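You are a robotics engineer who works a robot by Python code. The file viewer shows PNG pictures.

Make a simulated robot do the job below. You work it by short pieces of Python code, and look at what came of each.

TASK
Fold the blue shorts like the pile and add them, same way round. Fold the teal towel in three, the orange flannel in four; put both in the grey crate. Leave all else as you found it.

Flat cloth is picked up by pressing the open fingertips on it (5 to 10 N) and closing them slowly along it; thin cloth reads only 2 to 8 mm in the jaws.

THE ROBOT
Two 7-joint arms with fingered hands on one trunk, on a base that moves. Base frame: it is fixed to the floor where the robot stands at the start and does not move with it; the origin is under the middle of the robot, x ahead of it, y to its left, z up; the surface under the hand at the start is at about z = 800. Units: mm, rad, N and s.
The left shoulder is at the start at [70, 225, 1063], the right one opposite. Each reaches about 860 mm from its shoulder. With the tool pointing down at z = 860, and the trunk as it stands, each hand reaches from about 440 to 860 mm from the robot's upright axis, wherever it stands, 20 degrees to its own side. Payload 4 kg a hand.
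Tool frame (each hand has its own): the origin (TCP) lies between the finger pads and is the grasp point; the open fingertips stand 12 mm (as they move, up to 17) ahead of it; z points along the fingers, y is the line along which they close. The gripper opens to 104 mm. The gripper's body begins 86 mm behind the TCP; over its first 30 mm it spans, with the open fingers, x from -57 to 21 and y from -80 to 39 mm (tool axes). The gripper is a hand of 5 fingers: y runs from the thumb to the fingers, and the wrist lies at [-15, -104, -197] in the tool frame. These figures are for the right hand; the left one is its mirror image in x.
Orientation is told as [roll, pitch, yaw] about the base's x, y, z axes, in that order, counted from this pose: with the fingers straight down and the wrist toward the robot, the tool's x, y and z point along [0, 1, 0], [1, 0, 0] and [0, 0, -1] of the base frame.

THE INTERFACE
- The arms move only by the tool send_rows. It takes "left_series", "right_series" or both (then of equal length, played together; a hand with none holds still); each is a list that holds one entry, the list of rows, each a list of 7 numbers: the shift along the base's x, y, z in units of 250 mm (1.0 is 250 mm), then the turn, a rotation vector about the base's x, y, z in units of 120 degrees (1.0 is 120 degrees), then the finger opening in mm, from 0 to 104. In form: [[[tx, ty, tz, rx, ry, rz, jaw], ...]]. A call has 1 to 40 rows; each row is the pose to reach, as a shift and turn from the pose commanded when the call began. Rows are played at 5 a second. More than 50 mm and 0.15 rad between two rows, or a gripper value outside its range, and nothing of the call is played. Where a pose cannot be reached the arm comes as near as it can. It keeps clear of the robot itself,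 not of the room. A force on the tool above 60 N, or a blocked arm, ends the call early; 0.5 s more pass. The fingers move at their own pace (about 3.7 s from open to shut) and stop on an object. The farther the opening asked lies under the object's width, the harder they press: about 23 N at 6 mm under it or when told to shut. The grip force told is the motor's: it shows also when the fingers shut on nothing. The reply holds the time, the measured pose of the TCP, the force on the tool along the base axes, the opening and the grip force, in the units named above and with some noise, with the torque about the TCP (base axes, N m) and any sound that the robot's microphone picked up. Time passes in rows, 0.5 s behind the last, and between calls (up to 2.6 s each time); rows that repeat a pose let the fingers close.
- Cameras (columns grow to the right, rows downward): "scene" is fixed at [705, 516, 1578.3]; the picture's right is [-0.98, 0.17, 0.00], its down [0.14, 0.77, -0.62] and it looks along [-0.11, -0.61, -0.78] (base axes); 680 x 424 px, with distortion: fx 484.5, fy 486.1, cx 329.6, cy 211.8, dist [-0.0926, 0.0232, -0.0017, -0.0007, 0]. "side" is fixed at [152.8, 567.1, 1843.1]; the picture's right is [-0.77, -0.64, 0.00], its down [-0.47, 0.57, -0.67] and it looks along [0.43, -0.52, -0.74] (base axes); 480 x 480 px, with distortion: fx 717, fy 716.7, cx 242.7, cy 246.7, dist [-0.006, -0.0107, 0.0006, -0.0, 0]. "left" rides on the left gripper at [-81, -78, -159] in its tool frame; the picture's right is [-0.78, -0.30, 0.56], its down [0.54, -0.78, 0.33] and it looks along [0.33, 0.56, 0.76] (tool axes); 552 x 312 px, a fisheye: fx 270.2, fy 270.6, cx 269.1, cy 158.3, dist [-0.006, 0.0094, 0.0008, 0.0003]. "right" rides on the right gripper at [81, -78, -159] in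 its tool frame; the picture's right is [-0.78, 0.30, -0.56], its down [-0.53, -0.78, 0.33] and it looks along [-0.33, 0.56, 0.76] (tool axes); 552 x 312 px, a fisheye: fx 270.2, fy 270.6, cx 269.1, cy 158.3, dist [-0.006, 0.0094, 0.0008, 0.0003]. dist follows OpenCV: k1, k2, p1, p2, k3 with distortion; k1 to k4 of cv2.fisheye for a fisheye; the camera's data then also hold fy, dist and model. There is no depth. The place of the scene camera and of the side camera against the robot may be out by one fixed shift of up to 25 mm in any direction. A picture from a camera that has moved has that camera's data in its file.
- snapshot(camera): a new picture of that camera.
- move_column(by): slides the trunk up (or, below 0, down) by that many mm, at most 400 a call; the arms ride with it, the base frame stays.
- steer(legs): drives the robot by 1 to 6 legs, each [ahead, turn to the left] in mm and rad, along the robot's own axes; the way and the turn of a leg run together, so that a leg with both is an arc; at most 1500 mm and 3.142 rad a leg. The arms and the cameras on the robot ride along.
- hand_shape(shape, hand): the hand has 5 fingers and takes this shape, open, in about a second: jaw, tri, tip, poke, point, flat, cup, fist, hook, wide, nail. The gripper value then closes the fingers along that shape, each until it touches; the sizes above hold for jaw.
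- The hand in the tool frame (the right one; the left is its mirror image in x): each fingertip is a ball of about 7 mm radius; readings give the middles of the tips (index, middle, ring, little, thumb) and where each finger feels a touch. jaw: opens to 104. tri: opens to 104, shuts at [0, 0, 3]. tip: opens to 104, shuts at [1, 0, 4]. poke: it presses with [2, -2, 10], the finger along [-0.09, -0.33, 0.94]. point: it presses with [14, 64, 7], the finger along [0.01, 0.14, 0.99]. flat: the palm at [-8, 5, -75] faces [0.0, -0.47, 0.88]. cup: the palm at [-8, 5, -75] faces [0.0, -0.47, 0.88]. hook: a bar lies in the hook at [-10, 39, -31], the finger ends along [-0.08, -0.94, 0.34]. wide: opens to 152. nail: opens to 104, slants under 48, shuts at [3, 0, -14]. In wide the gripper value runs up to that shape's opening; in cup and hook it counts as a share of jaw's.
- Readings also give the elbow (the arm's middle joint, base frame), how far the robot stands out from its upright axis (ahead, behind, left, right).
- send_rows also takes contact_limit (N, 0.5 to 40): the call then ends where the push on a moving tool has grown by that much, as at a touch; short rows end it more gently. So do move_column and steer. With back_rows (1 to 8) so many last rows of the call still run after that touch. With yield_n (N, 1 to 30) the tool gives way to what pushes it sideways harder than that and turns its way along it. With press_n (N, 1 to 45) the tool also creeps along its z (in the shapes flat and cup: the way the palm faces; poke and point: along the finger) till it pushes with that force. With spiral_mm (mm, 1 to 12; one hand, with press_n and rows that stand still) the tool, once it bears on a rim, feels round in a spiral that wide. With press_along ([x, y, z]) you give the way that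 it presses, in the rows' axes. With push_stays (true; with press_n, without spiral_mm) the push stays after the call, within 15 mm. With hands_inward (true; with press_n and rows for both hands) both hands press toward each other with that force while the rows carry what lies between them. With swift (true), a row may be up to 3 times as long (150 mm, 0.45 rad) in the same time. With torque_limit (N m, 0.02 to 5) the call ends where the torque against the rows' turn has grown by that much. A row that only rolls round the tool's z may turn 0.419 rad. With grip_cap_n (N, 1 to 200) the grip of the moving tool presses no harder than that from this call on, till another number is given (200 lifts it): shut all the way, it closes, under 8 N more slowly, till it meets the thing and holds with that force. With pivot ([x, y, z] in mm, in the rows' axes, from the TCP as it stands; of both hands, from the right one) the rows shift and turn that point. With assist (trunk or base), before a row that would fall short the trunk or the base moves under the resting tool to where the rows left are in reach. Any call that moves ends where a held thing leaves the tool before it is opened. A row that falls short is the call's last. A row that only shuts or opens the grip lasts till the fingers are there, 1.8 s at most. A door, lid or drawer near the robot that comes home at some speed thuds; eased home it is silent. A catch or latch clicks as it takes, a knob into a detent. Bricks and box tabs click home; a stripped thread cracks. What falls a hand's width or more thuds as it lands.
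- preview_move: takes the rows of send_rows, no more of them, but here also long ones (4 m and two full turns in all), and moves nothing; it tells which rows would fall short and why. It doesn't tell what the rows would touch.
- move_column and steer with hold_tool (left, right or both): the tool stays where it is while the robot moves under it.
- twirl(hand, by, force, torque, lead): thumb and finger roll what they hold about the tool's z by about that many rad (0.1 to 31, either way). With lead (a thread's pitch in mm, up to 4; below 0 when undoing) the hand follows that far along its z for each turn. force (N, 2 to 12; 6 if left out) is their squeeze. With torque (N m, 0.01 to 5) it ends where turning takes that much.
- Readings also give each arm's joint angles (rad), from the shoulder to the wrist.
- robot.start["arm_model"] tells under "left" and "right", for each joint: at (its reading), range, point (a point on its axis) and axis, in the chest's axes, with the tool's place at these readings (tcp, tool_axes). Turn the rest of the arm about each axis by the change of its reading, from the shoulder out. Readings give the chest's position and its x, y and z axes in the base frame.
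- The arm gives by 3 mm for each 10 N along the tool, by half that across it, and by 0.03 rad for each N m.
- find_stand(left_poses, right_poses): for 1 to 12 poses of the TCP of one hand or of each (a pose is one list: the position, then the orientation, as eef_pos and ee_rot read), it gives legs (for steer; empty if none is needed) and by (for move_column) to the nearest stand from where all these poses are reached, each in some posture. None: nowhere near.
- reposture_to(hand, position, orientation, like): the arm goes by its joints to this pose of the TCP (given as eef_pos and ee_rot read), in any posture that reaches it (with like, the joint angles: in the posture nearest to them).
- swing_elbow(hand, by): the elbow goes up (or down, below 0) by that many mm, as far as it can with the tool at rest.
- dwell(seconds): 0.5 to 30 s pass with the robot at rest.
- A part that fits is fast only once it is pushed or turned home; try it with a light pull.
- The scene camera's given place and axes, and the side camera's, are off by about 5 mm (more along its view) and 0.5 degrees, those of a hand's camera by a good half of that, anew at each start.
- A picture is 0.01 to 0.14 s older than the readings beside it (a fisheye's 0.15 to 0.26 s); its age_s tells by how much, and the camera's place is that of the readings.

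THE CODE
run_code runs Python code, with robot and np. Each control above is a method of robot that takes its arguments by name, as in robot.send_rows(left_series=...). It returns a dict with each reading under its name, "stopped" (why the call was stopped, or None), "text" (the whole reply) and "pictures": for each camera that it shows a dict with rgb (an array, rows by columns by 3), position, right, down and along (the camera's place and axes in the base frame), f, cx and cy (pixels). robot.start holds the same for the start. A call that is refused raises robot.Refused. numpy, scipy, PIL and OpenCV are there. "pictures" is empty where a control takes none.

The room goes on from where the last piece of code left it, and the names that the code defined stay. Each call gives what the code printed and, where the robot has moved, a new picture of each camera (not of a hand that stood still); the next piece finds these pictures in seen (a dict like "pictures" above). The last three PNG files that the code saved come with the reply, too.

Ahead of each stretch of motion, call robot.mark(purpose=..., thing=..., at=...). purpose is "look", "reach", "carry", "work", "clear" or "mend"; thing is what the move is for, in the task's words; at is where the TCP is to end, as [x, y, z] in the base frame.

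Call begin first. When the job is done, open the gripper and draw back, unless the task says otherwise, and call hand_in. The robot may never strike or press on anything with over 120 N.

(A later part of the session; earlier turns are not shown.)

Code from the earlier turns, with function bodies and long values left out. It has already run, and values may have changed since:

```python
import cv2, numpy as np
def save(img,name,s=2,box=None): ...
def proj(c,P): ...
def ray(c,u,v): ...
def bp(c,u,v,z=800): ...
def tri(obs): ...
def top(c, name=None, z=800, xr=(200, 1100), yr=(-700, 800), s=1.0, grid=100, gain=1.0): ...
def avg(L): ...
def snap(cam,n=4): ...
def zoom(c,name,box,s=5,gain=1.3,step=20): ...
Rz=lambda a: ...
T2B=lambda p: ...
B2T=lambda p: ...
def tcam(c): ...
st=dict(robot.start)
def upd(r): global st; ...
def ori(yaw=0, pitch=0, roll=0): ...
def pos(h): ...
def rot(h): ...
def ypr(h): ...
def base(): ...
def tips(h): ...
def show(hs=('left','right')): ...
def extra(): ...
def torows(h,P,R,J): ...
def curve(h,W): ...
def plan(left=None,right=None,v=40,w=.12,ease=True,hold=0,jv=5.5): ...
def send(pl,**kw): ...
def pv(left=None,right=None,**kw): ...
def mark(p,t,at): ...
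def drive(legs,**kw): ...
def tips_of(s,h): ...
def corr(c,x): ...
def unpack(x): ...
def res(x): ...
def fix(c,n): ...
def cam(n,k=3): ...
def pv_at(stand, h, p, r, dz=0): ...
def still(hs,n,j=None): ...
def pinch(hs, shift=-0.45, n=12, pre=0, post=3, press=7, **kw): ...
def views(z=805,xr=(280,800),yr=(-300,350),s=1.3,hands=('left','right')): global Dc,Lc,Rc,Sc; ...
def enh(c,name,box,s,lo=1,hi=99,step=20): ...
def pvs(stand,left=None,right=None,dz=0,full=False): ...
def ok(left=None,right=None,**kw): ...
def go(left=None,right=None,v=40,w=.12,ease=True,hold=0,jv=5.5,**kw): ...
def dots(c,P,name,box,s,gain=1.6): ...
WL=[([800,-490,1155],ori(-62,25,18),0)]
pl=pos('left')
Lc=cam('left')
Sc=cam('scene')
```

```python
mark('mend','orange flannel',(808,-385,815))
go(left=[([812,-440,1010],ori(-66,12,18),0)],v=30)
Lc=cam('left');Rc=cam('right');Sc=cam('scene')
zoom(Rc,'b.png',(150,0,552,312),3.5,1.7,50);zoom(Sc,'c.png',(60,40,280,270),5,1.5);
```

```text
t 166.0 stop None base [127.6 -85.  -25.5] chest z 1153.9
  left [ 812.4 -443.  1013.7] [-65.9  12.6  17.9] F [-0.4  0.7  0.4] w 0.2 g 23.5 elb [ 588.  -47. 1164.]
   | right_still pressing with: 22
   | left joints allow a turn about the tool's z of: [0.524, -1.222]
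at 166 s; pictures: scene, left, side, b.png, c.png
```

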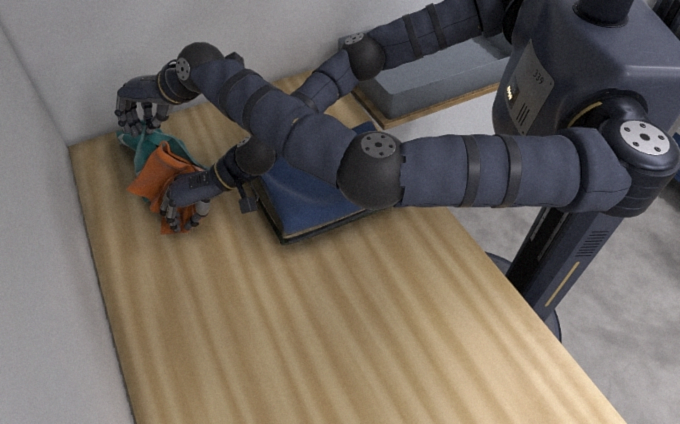

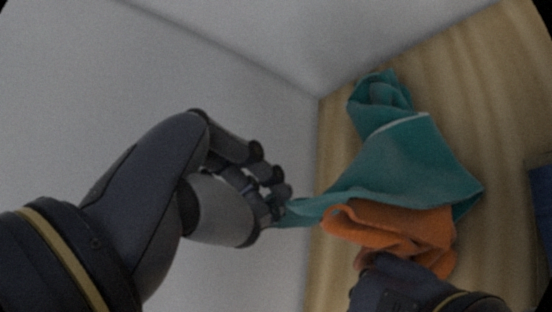

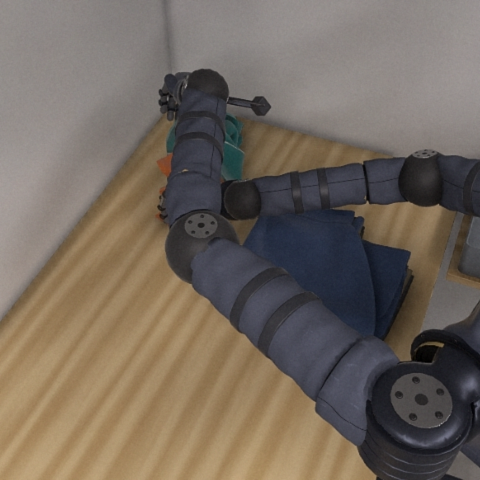

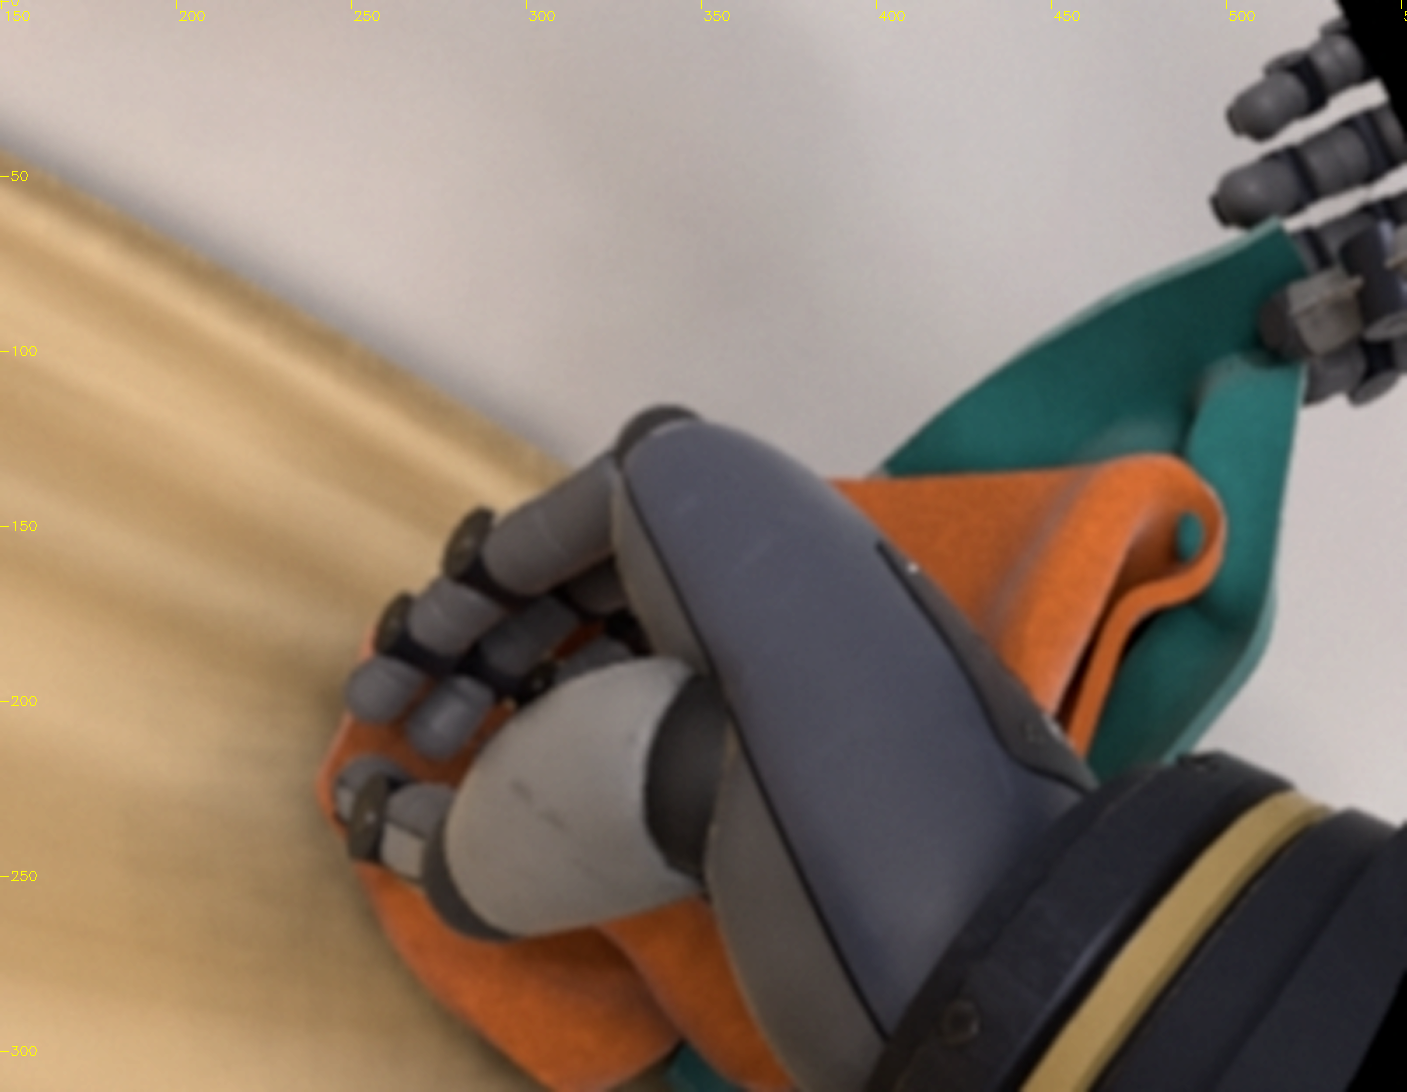

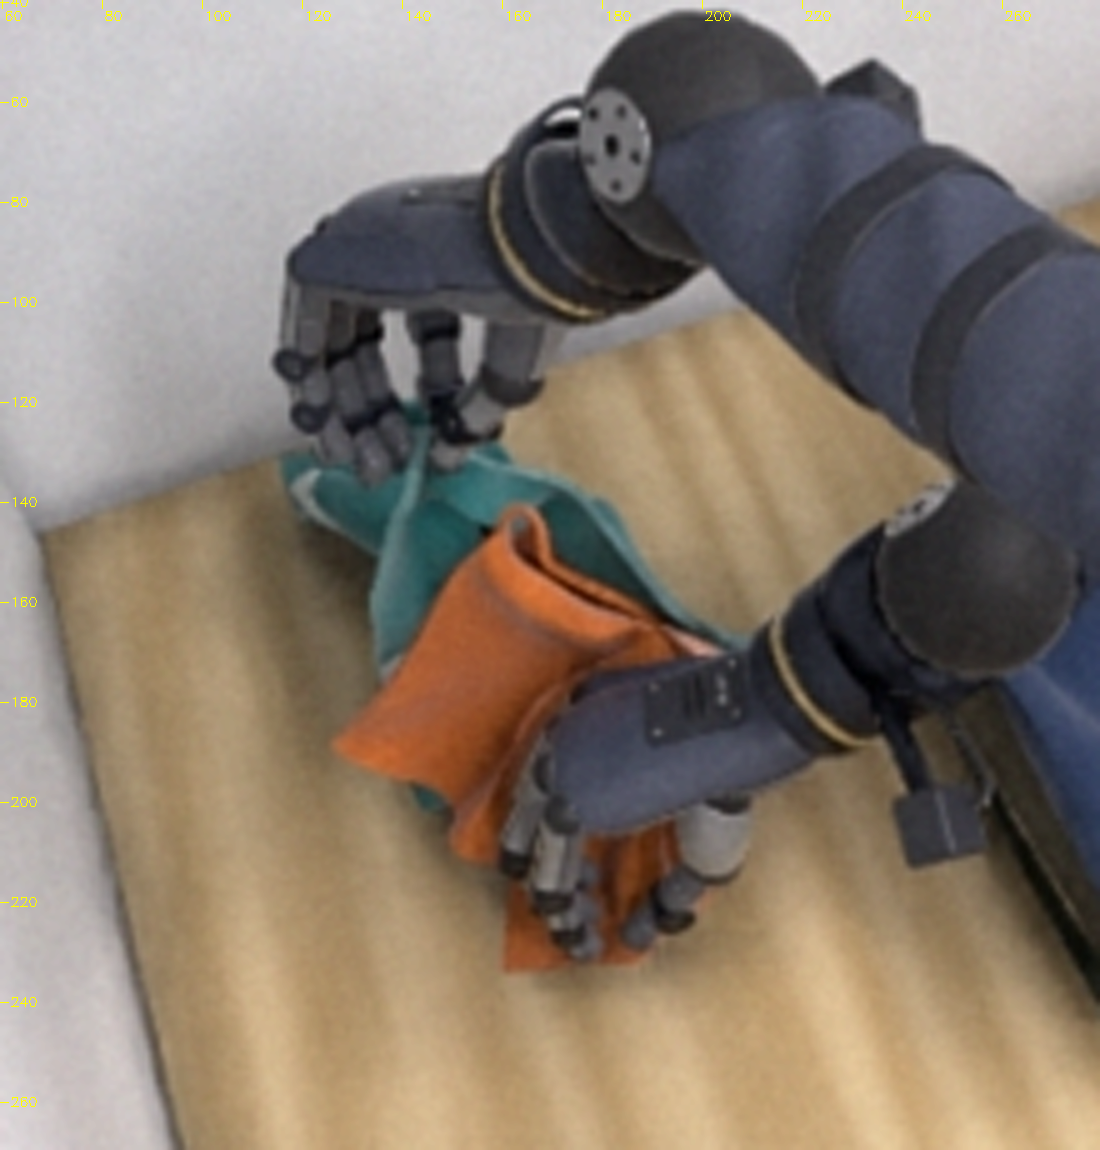

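```python
oP2=ori(-10,4)
WR=[([812,-368,836],ori(-14,16),25),([806,-385,836],oP2,66),([806,-396,820],oP2,66)]
mark('mend','orange flannel',WR[-1][0]);go(right=WR,v=15)
pinch(('right',),shift=0,n=13,pre=4,press=7)
Rc=cam('right');Sc=cam('scene')
zoom(Rc,'b.png',(150,0,552,312),3.5,1.7,50);zoom(Sc,'c.png',(60,40,280,270),5,1.5);
```

```text
t 169.3 stop None base [127.6 -85.  -25.5] chest z 1154.0
  right [ 806.3 -392.5  815. ] [-9.9  3.1  0.3] F [ 0.6  4.1 14.8] w 63.6 g 0.0 elb [ 387. -431. 1052.]
   | right joints allow a turn about the tool's z of: [0.698, -0.349]
t 177.7 stop None base [127.6 -85.  -25.5] chest z 1153.9
  right [ 805.7 -396.1  811.8] [-9.9  3.8 -0.1] F [-0.2 -0.4  7.1] w 7.9 g 23.2 elb [ 385. -434. 1049.]
   | left_mean force: [-0.19, -0.26, -0.1]
   | right_mean force: [0.53, 0.57, 6.96]
   | right joints allow a turn about the tool's z of: [0.524, -0.349]
right [[820.0, -391.0, 809.0], [816.0, -409.0, 810.0], [808.0, -425.0, 812.0], [806.0, -439.0, 824.0], [802.0, -395.0, 811.0]]
at 178 s; pictures: scene, right, side, b.png, c.png
```

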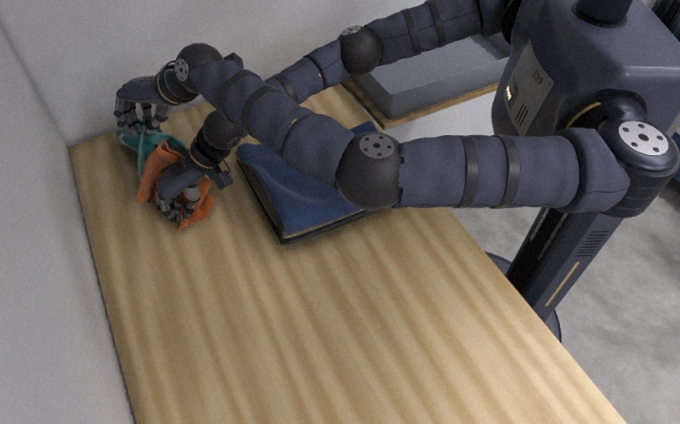

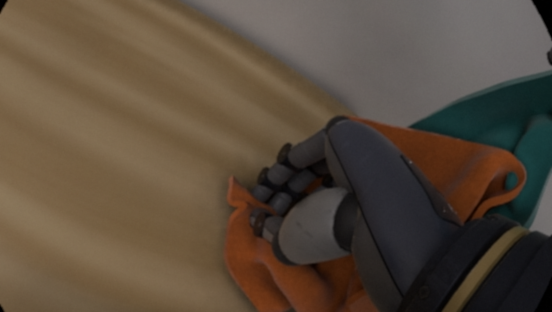

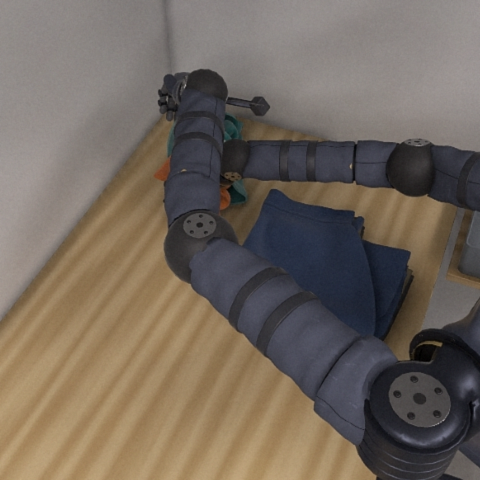

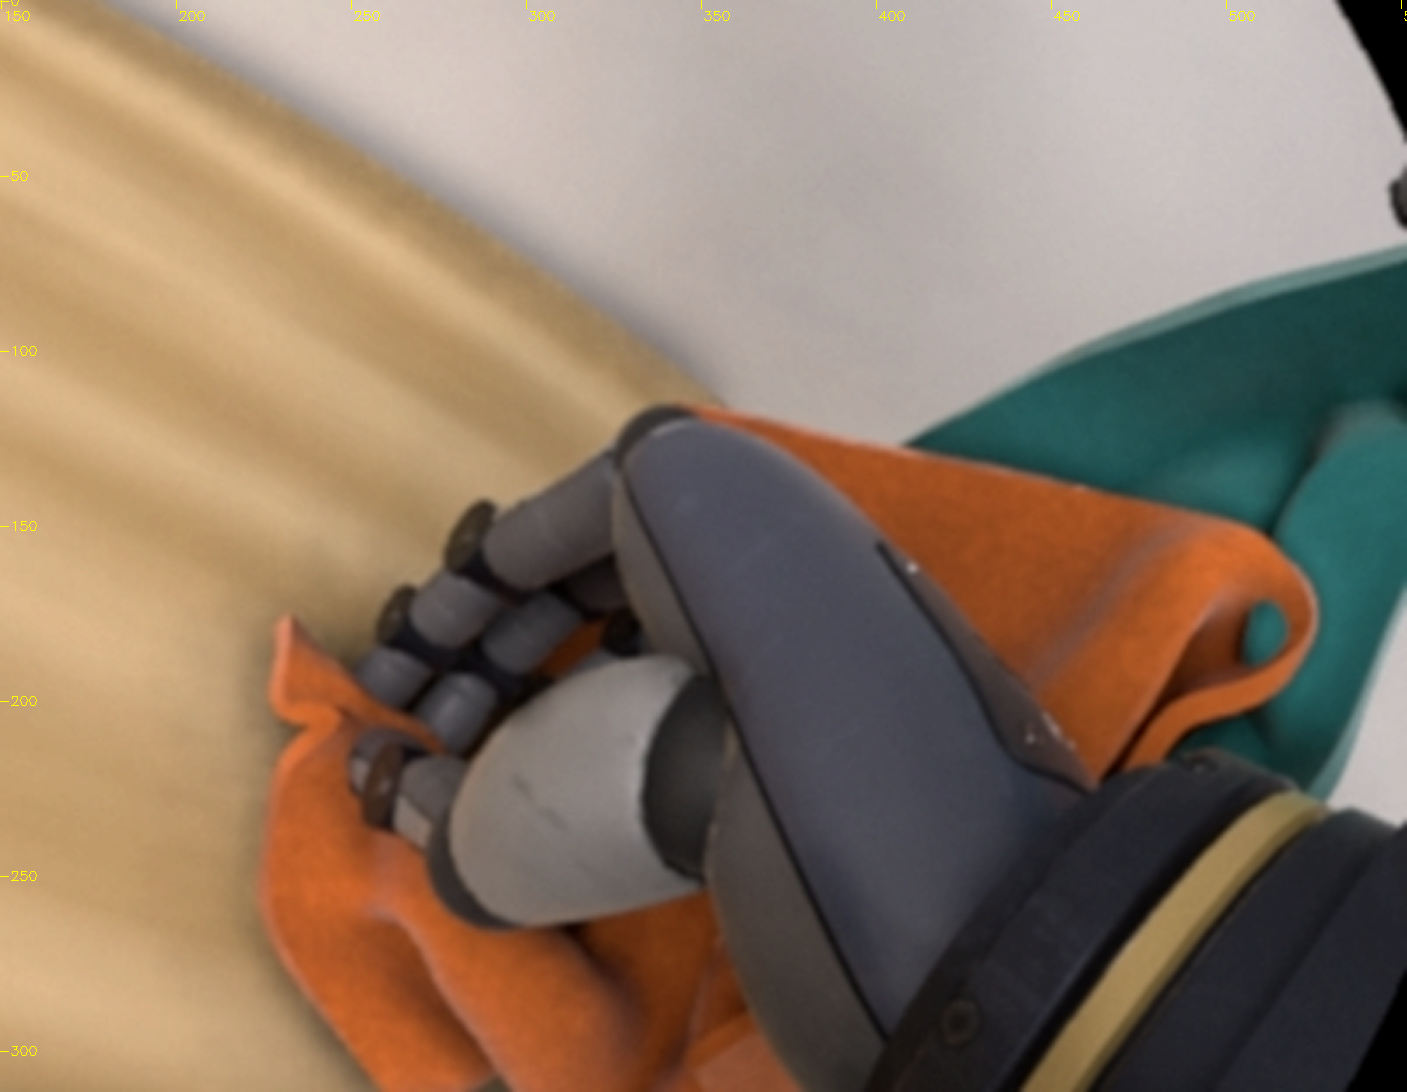

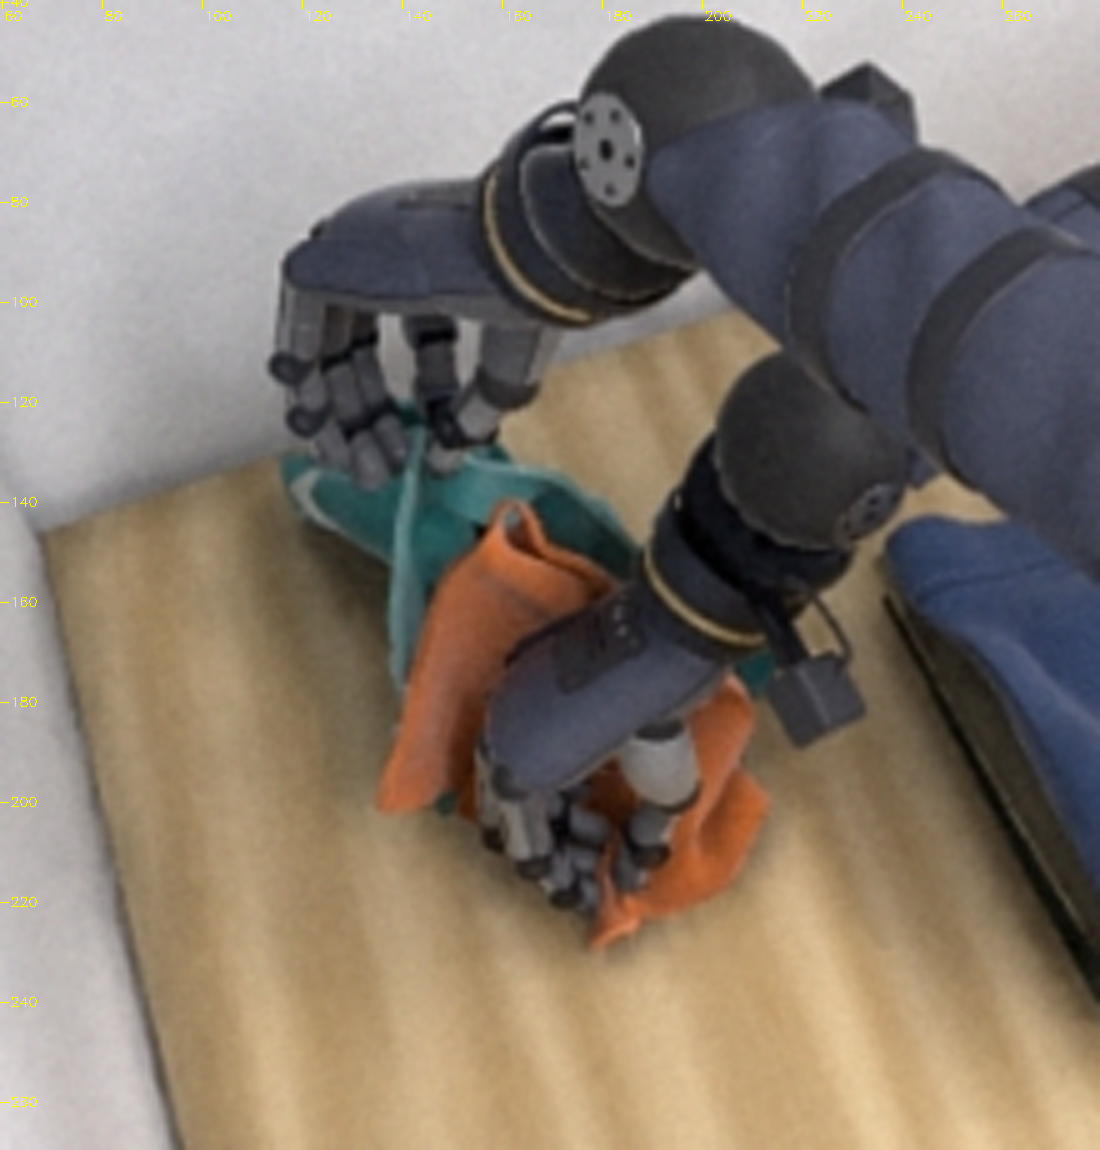

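```python
show()
import inspect
cs=cam('scene'); cd=cam('side')
from PIL import Image
Image.fromarray(np.clip(cs['rgb'],0,255).astype(np.uint8)).resize((1360,848),Image.LANCZOS).save('a.png')
Image.fromarray(np.clip(cd['rgb'],0,255).astype(np.uint8)).resize((960,960),Image.LANCZOS).save('b.png')
```

```text
t 177.7 stop None base [127.6 -85.  -25.5] chest z 1153.9
  left [ 814.1 -443.2 1012.5] [-65.9  12.6  17.8] F [ 0.5 -0.6 -0.2] w 0.2 g 23.6 elb [ 588.  -47. 1164.]
  right [ 805.7 -396.1  811.8] [-9.9  3.8 -0.1] F [-0.2 -0.4  7.1] w 7.9 g 23.2 elb [ 385. -434. 1049.]
at 178 s; pictures: a.png, b.png
```

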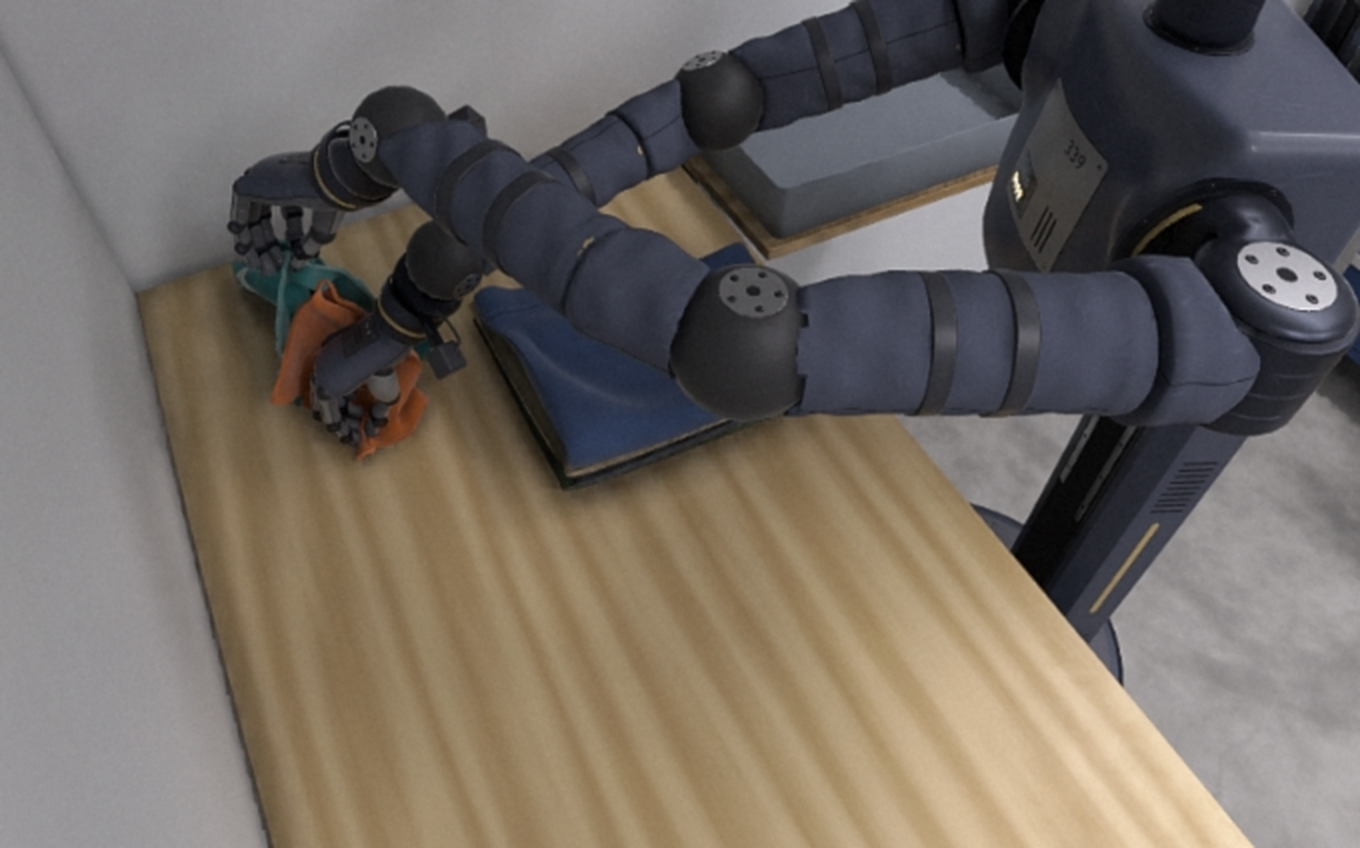

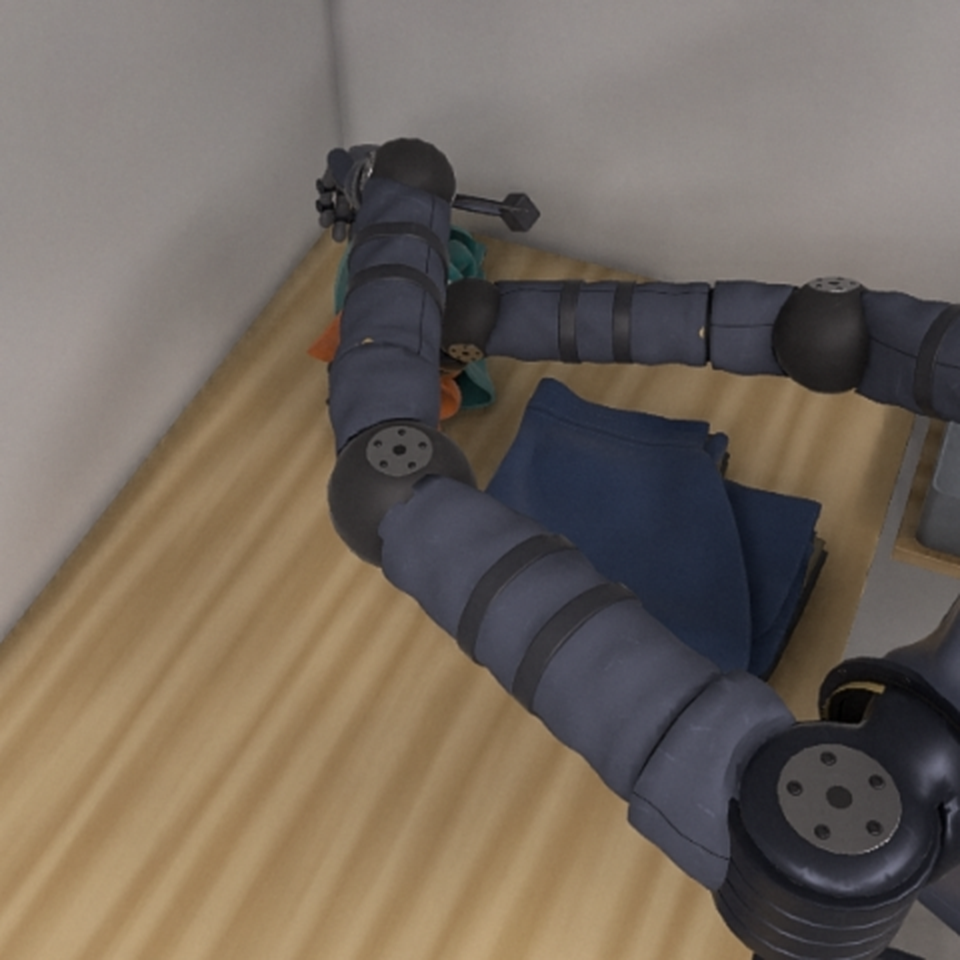

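```python
Lc=cam('left');Rc=cam('right')
zoom(Lc,'a.png',(0,0,552,312),s=2.4,gain=1.5,step=40)
zoom(Rc,'b.png',(0,0,552,312),s=2.4,gain=1.5,step=40)
zoom(cs,'c.png',(90,70,250,250),s=5,gain=1.5)
print(tips('left').round(0),tips('right').round(0))
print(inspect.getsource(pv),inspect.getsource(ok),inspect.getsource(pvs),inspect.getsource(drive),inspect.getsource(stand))
```

```text
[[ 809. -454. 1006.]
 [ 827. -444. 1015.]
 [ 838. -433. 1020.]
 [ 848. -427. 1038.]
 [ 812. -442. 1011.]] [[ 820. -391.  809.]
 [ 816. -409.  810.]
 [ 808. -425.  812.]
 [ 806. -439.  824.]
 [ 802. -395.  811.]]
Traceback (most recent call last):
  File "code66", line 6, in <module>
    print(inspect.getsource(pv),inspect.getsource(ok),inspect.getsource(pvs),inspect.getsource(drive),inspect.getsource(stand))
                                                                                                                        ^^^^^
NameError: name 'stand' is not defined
at 178 s; pictures: a.png, b.png, c.png
```

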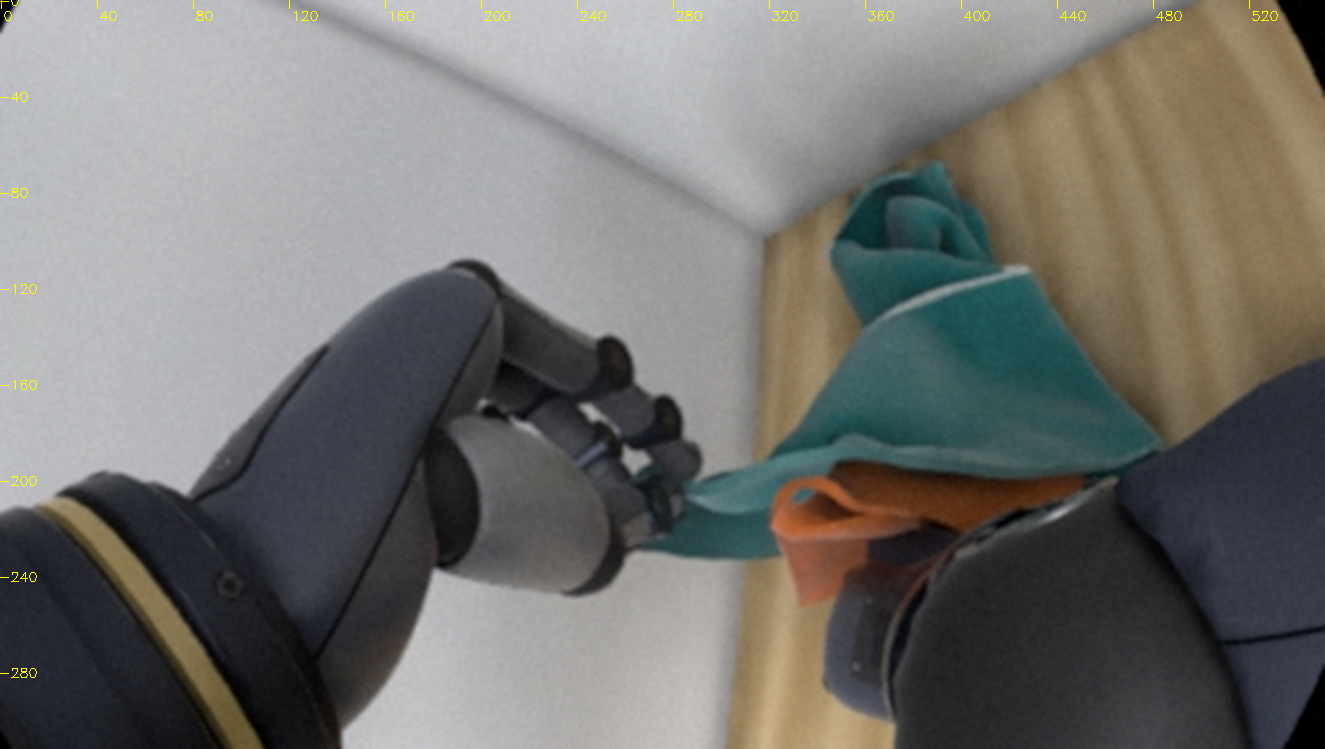

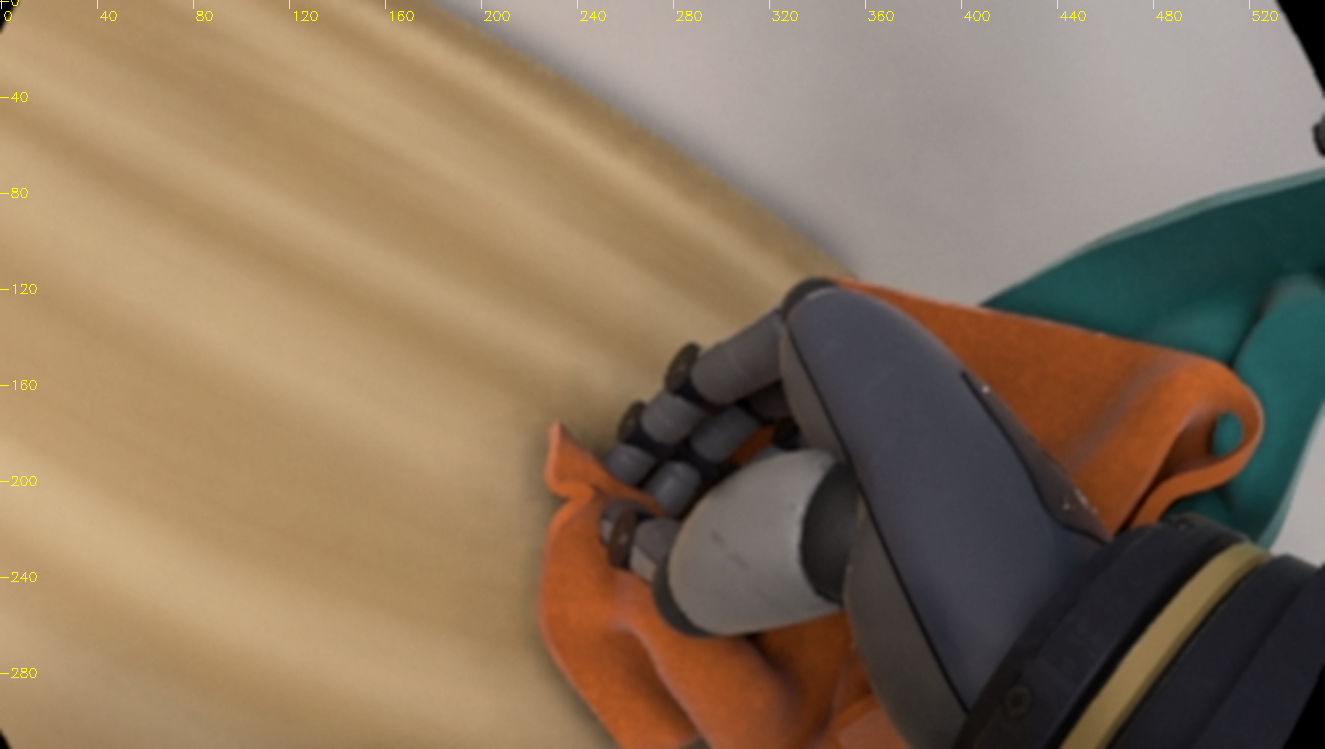

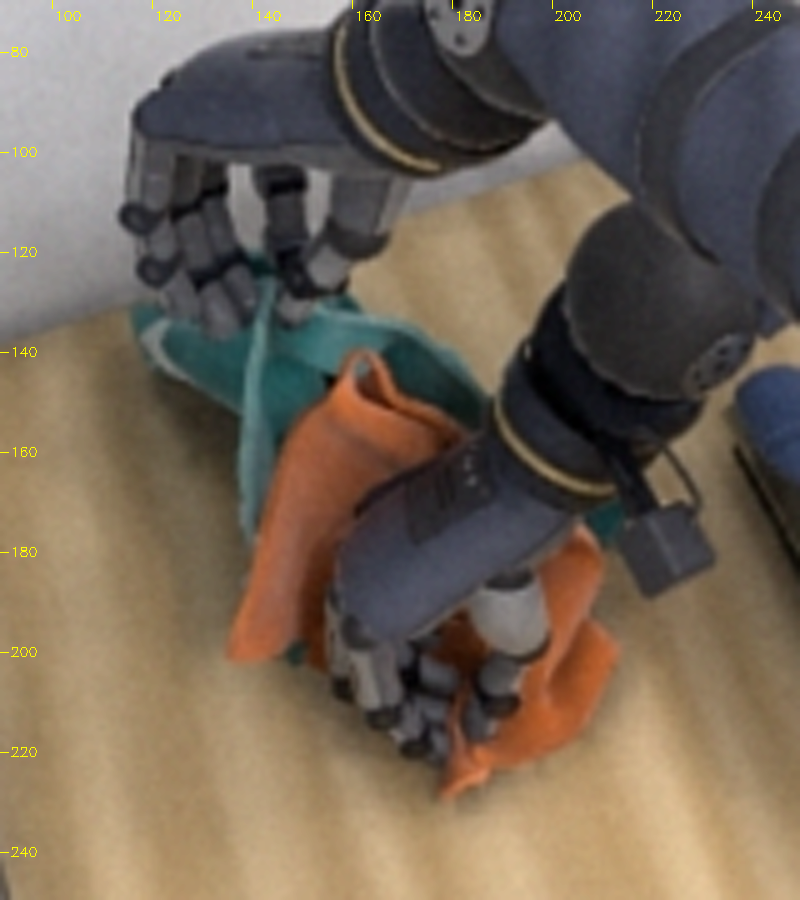

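```python
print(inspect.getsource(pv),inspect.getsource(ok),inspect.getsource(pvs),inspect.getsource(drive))
L=[((805,-475,1110),ori(-63,22,18),0),((800,-492,1175),ori(-62,27,18),0)]
for vv in (-340,-300,-260):
    R=[((806,-385,822),ori(-10,5),0),((800,vv,826),ori(-5,6),0)]
    print(vv,ok(L,R,v=20))
```

```text
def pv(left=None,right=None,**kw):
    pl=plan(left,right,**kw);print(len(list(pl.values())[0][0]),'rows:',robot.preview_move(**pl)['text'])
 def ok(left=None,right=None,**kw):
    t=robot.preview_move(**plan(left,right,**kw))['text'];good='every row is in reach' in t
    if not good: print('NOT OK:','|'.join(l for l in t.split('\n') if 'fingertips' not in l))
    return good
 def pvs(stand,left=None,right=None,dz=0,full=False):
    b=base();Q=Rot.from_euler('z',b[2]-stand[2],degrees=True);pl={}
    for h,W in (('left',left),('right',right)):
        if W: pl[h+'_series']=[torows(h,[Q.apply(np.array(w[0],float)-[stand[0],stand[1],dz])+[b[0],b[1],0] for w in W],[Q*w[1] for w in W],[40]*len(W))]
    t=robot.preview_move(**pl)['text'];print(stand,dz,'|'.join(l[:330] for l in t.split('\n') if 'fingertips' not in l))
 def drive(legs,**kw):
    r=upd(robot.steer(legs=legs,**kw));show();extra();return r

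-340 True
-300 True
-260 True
at 178 s; pictures: scene, side
```

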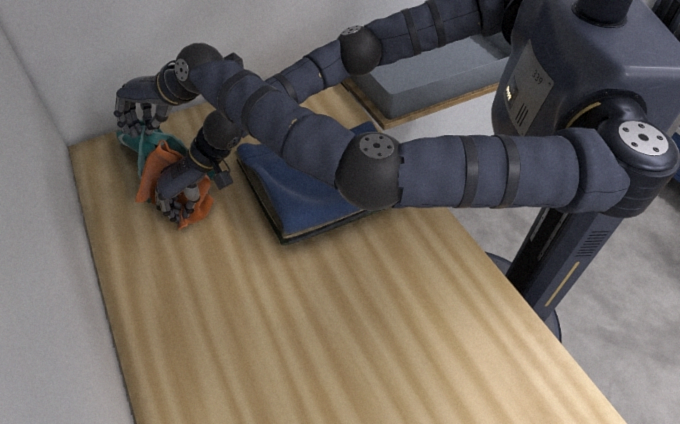

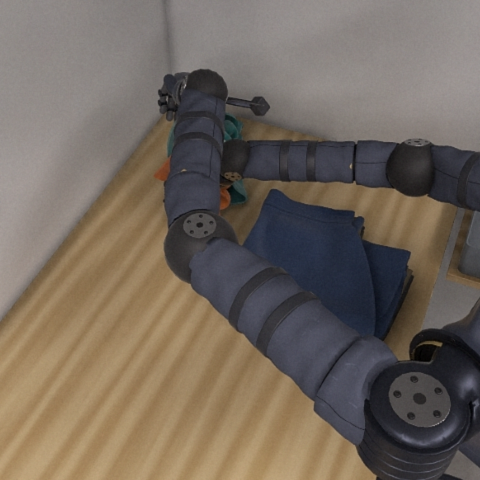

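```python
mark('mend','orange flannel snagged on teal towel',(800,-340,826))
R=[((806,-385,822),ori(-10,5),0),((800,-340,826),ori(-5,6),0)]
go(L,R,v=20,hold=2);show();extra()
cs=cam('scene');Lc=cam('left');Rc=cam('right')
zoom(cs,'c.png',(40,0,280,280),s=3.5,gain=1.5)
zoom(Lc,'a.png',(0,0,552,312),s=2.4,gain=1.5,step=40)
```

```text
t 180.4 stop None base [127.6 -85.  -25.5] chest z 1153.7
  left [ 802.9 -490.5 1166.3] [-61.9  26.3  18.2] F [  0.2   5.4 -15. ] w 0.2 g 23.0 elb [ 568.  -72. 1225.]
  right [ 801.4 -343.5  829.1] [-5.3  5.8 -0.8] F [ 1.2 -6.3 12.7] w 6.4 g 23.0 elb [ 382. -439. 1047.]
   | left_mean force: [-1.98, 5.18, -15.62]
   | right_mean force: [3.12, -5.7, 13.21]
   | left joints allow a turn about the tool's z of: [0.524, -0.873]
   | right joints allow a turn about the tool's z of: [0.873, -0.698]
t 180.4 stop None base [127.6 -85.  -25.5] chest z 1153.7
  left [ 802.9 -490.5 1166.3] [-61.9  26.3  18.2] F [  0.2   5.4 -15. ] w 0.2 g 23.0 elb [ 568.  -72. 1225.]
  right [ 801.4 -343.5  829.1] [-5.3  5.8 -0.8] F [ 1.2 -6.3 12.7] w 6.4 g 23.0 elb [ 382. -439. 1047.]
   | left_mean force: [-1.98, 5.18, -15.62]
   | right_mean force: [3.12, -5.7, 13.21]
   | left joints allow a turn about the tool's z of: [0.524, -0.873]
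   | right joints allow a turn about the tool's z of: [0.873, -0.698]
at 181 s; pictures: scene, right, left, side, c.png, a.png
```

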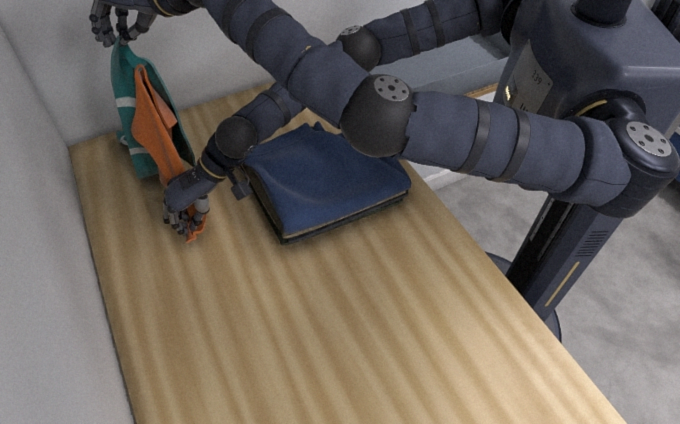

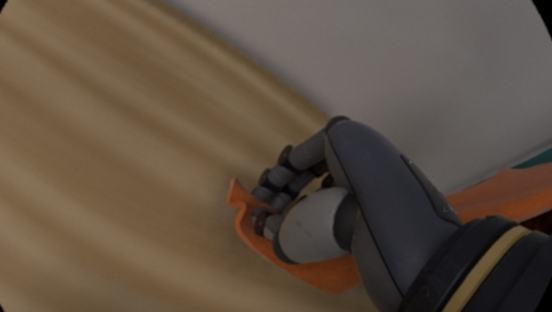

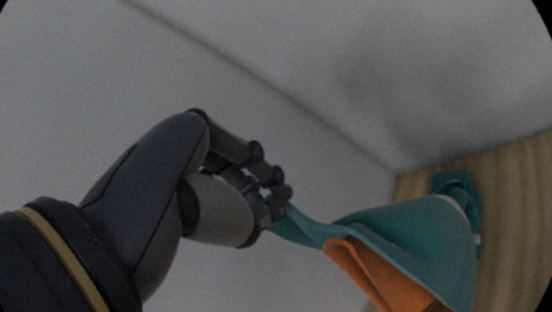

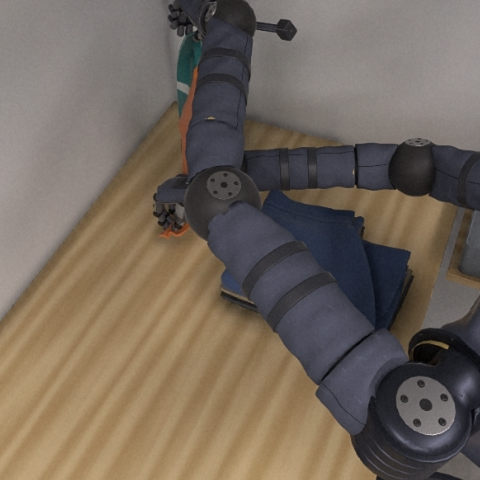

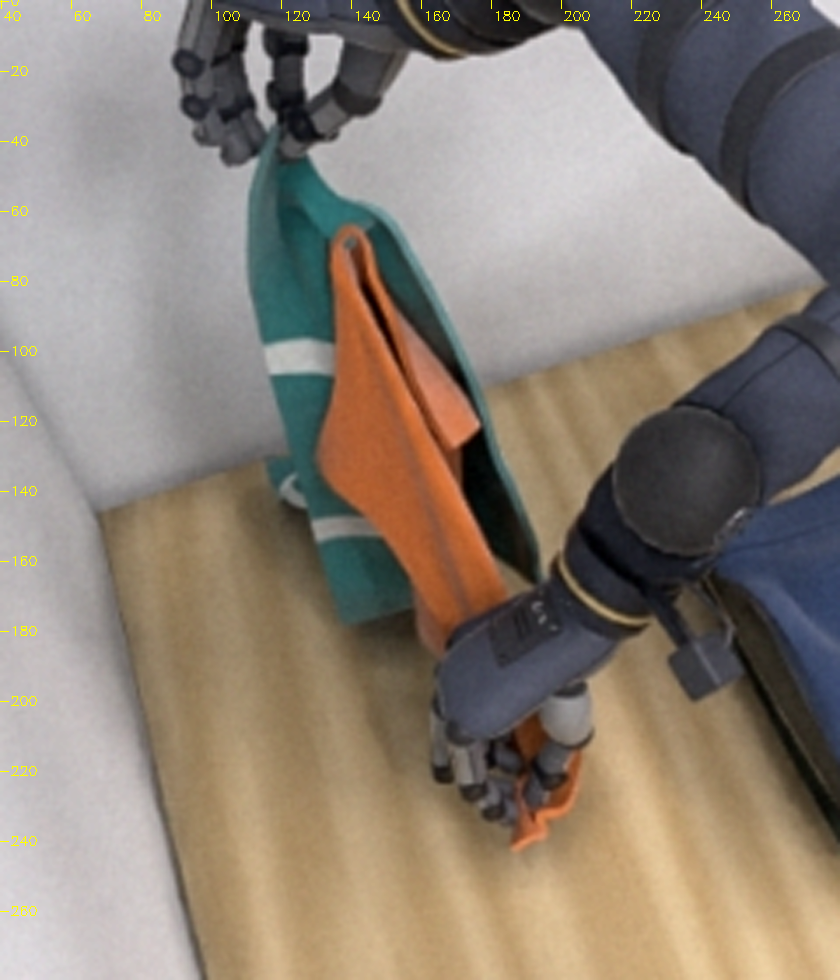

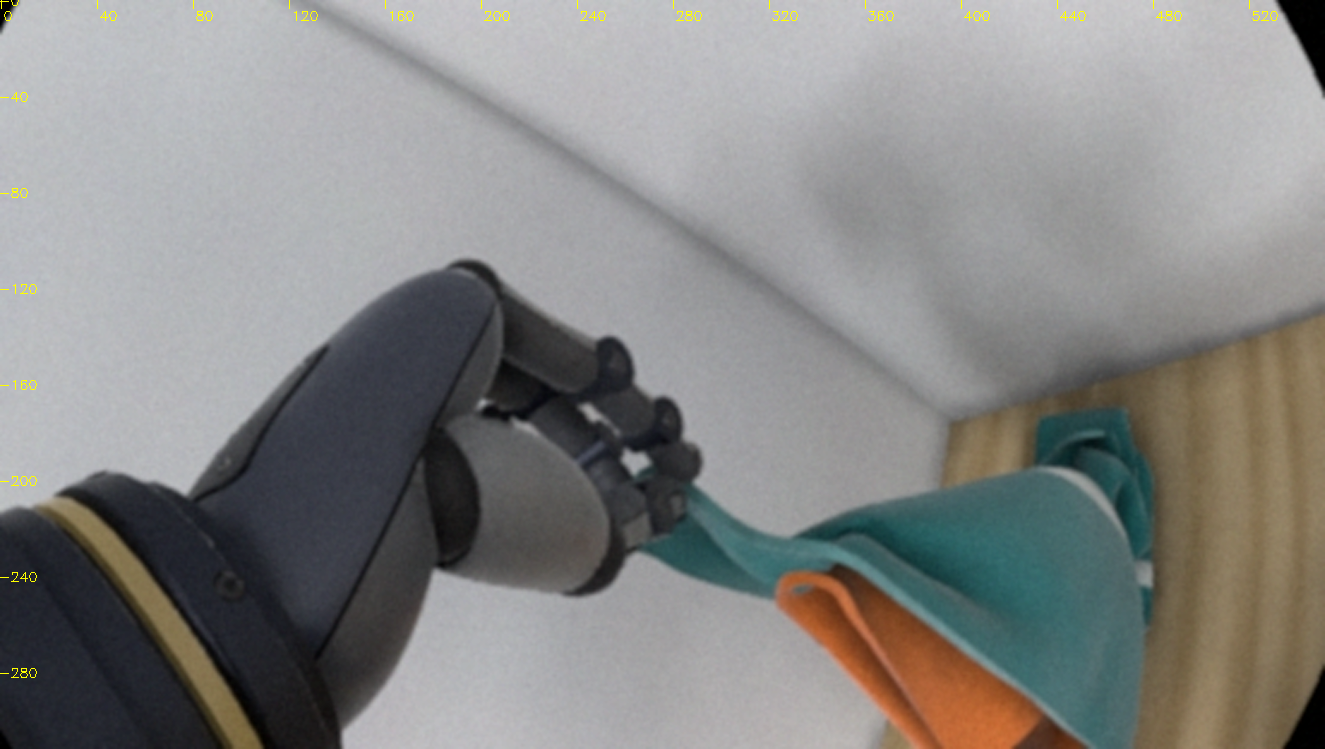

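```python
mark('mend','orange flannel snagged on teal towel',(800,-265,824))
go(None,[((798,-265,822),ori(-2,6),0)],v=6,hold=1,contact_limit=20);show();extra()
cs=cam('scene');Lc=cam('left');Rc=cam('right')
zoom(cs,'c.png',(40,0,280,280),s=3.5,gain=1.5)
zoom(Lc,'a.png',(200,130,500,312),s=4,gain=1.7,step=40)
```

```text
t 185.3 stop None base [127.6 -85.  -25.5] chest z 1154.1
  right [ 799.7 -270.4  824.7] [-2.1  6.4  0.1] F [  1.1 -16.3  20.7] w 7.7 g 23.0 elb [ 393. -410. 1050.]
   | right joints allow a turn about the tool's z of: [0.698, -0.698]
t 185.3 stop None base [127.6 -85.  -25.5] chest z 1154.1
  left [ 805.4 -486.9 1162.1] [-61.7  25.8  18.4] F [ -0.3  13.  -22.6] w 0.0 g 23.7 elb [ 569.  -71. 1224.]
  right [ 799.7 -270.4  824.7] [-2.1  6.4  0.1] F [  1.1 -16.3  20.7] w 7.7 g 23.0 elb [ 393. -410. 1050.]
   | right joints allow a turn about the tool's z of: [0.698, -0.698]
at 186 s; pictures: scene, right, left, side, c.png, a.png
```

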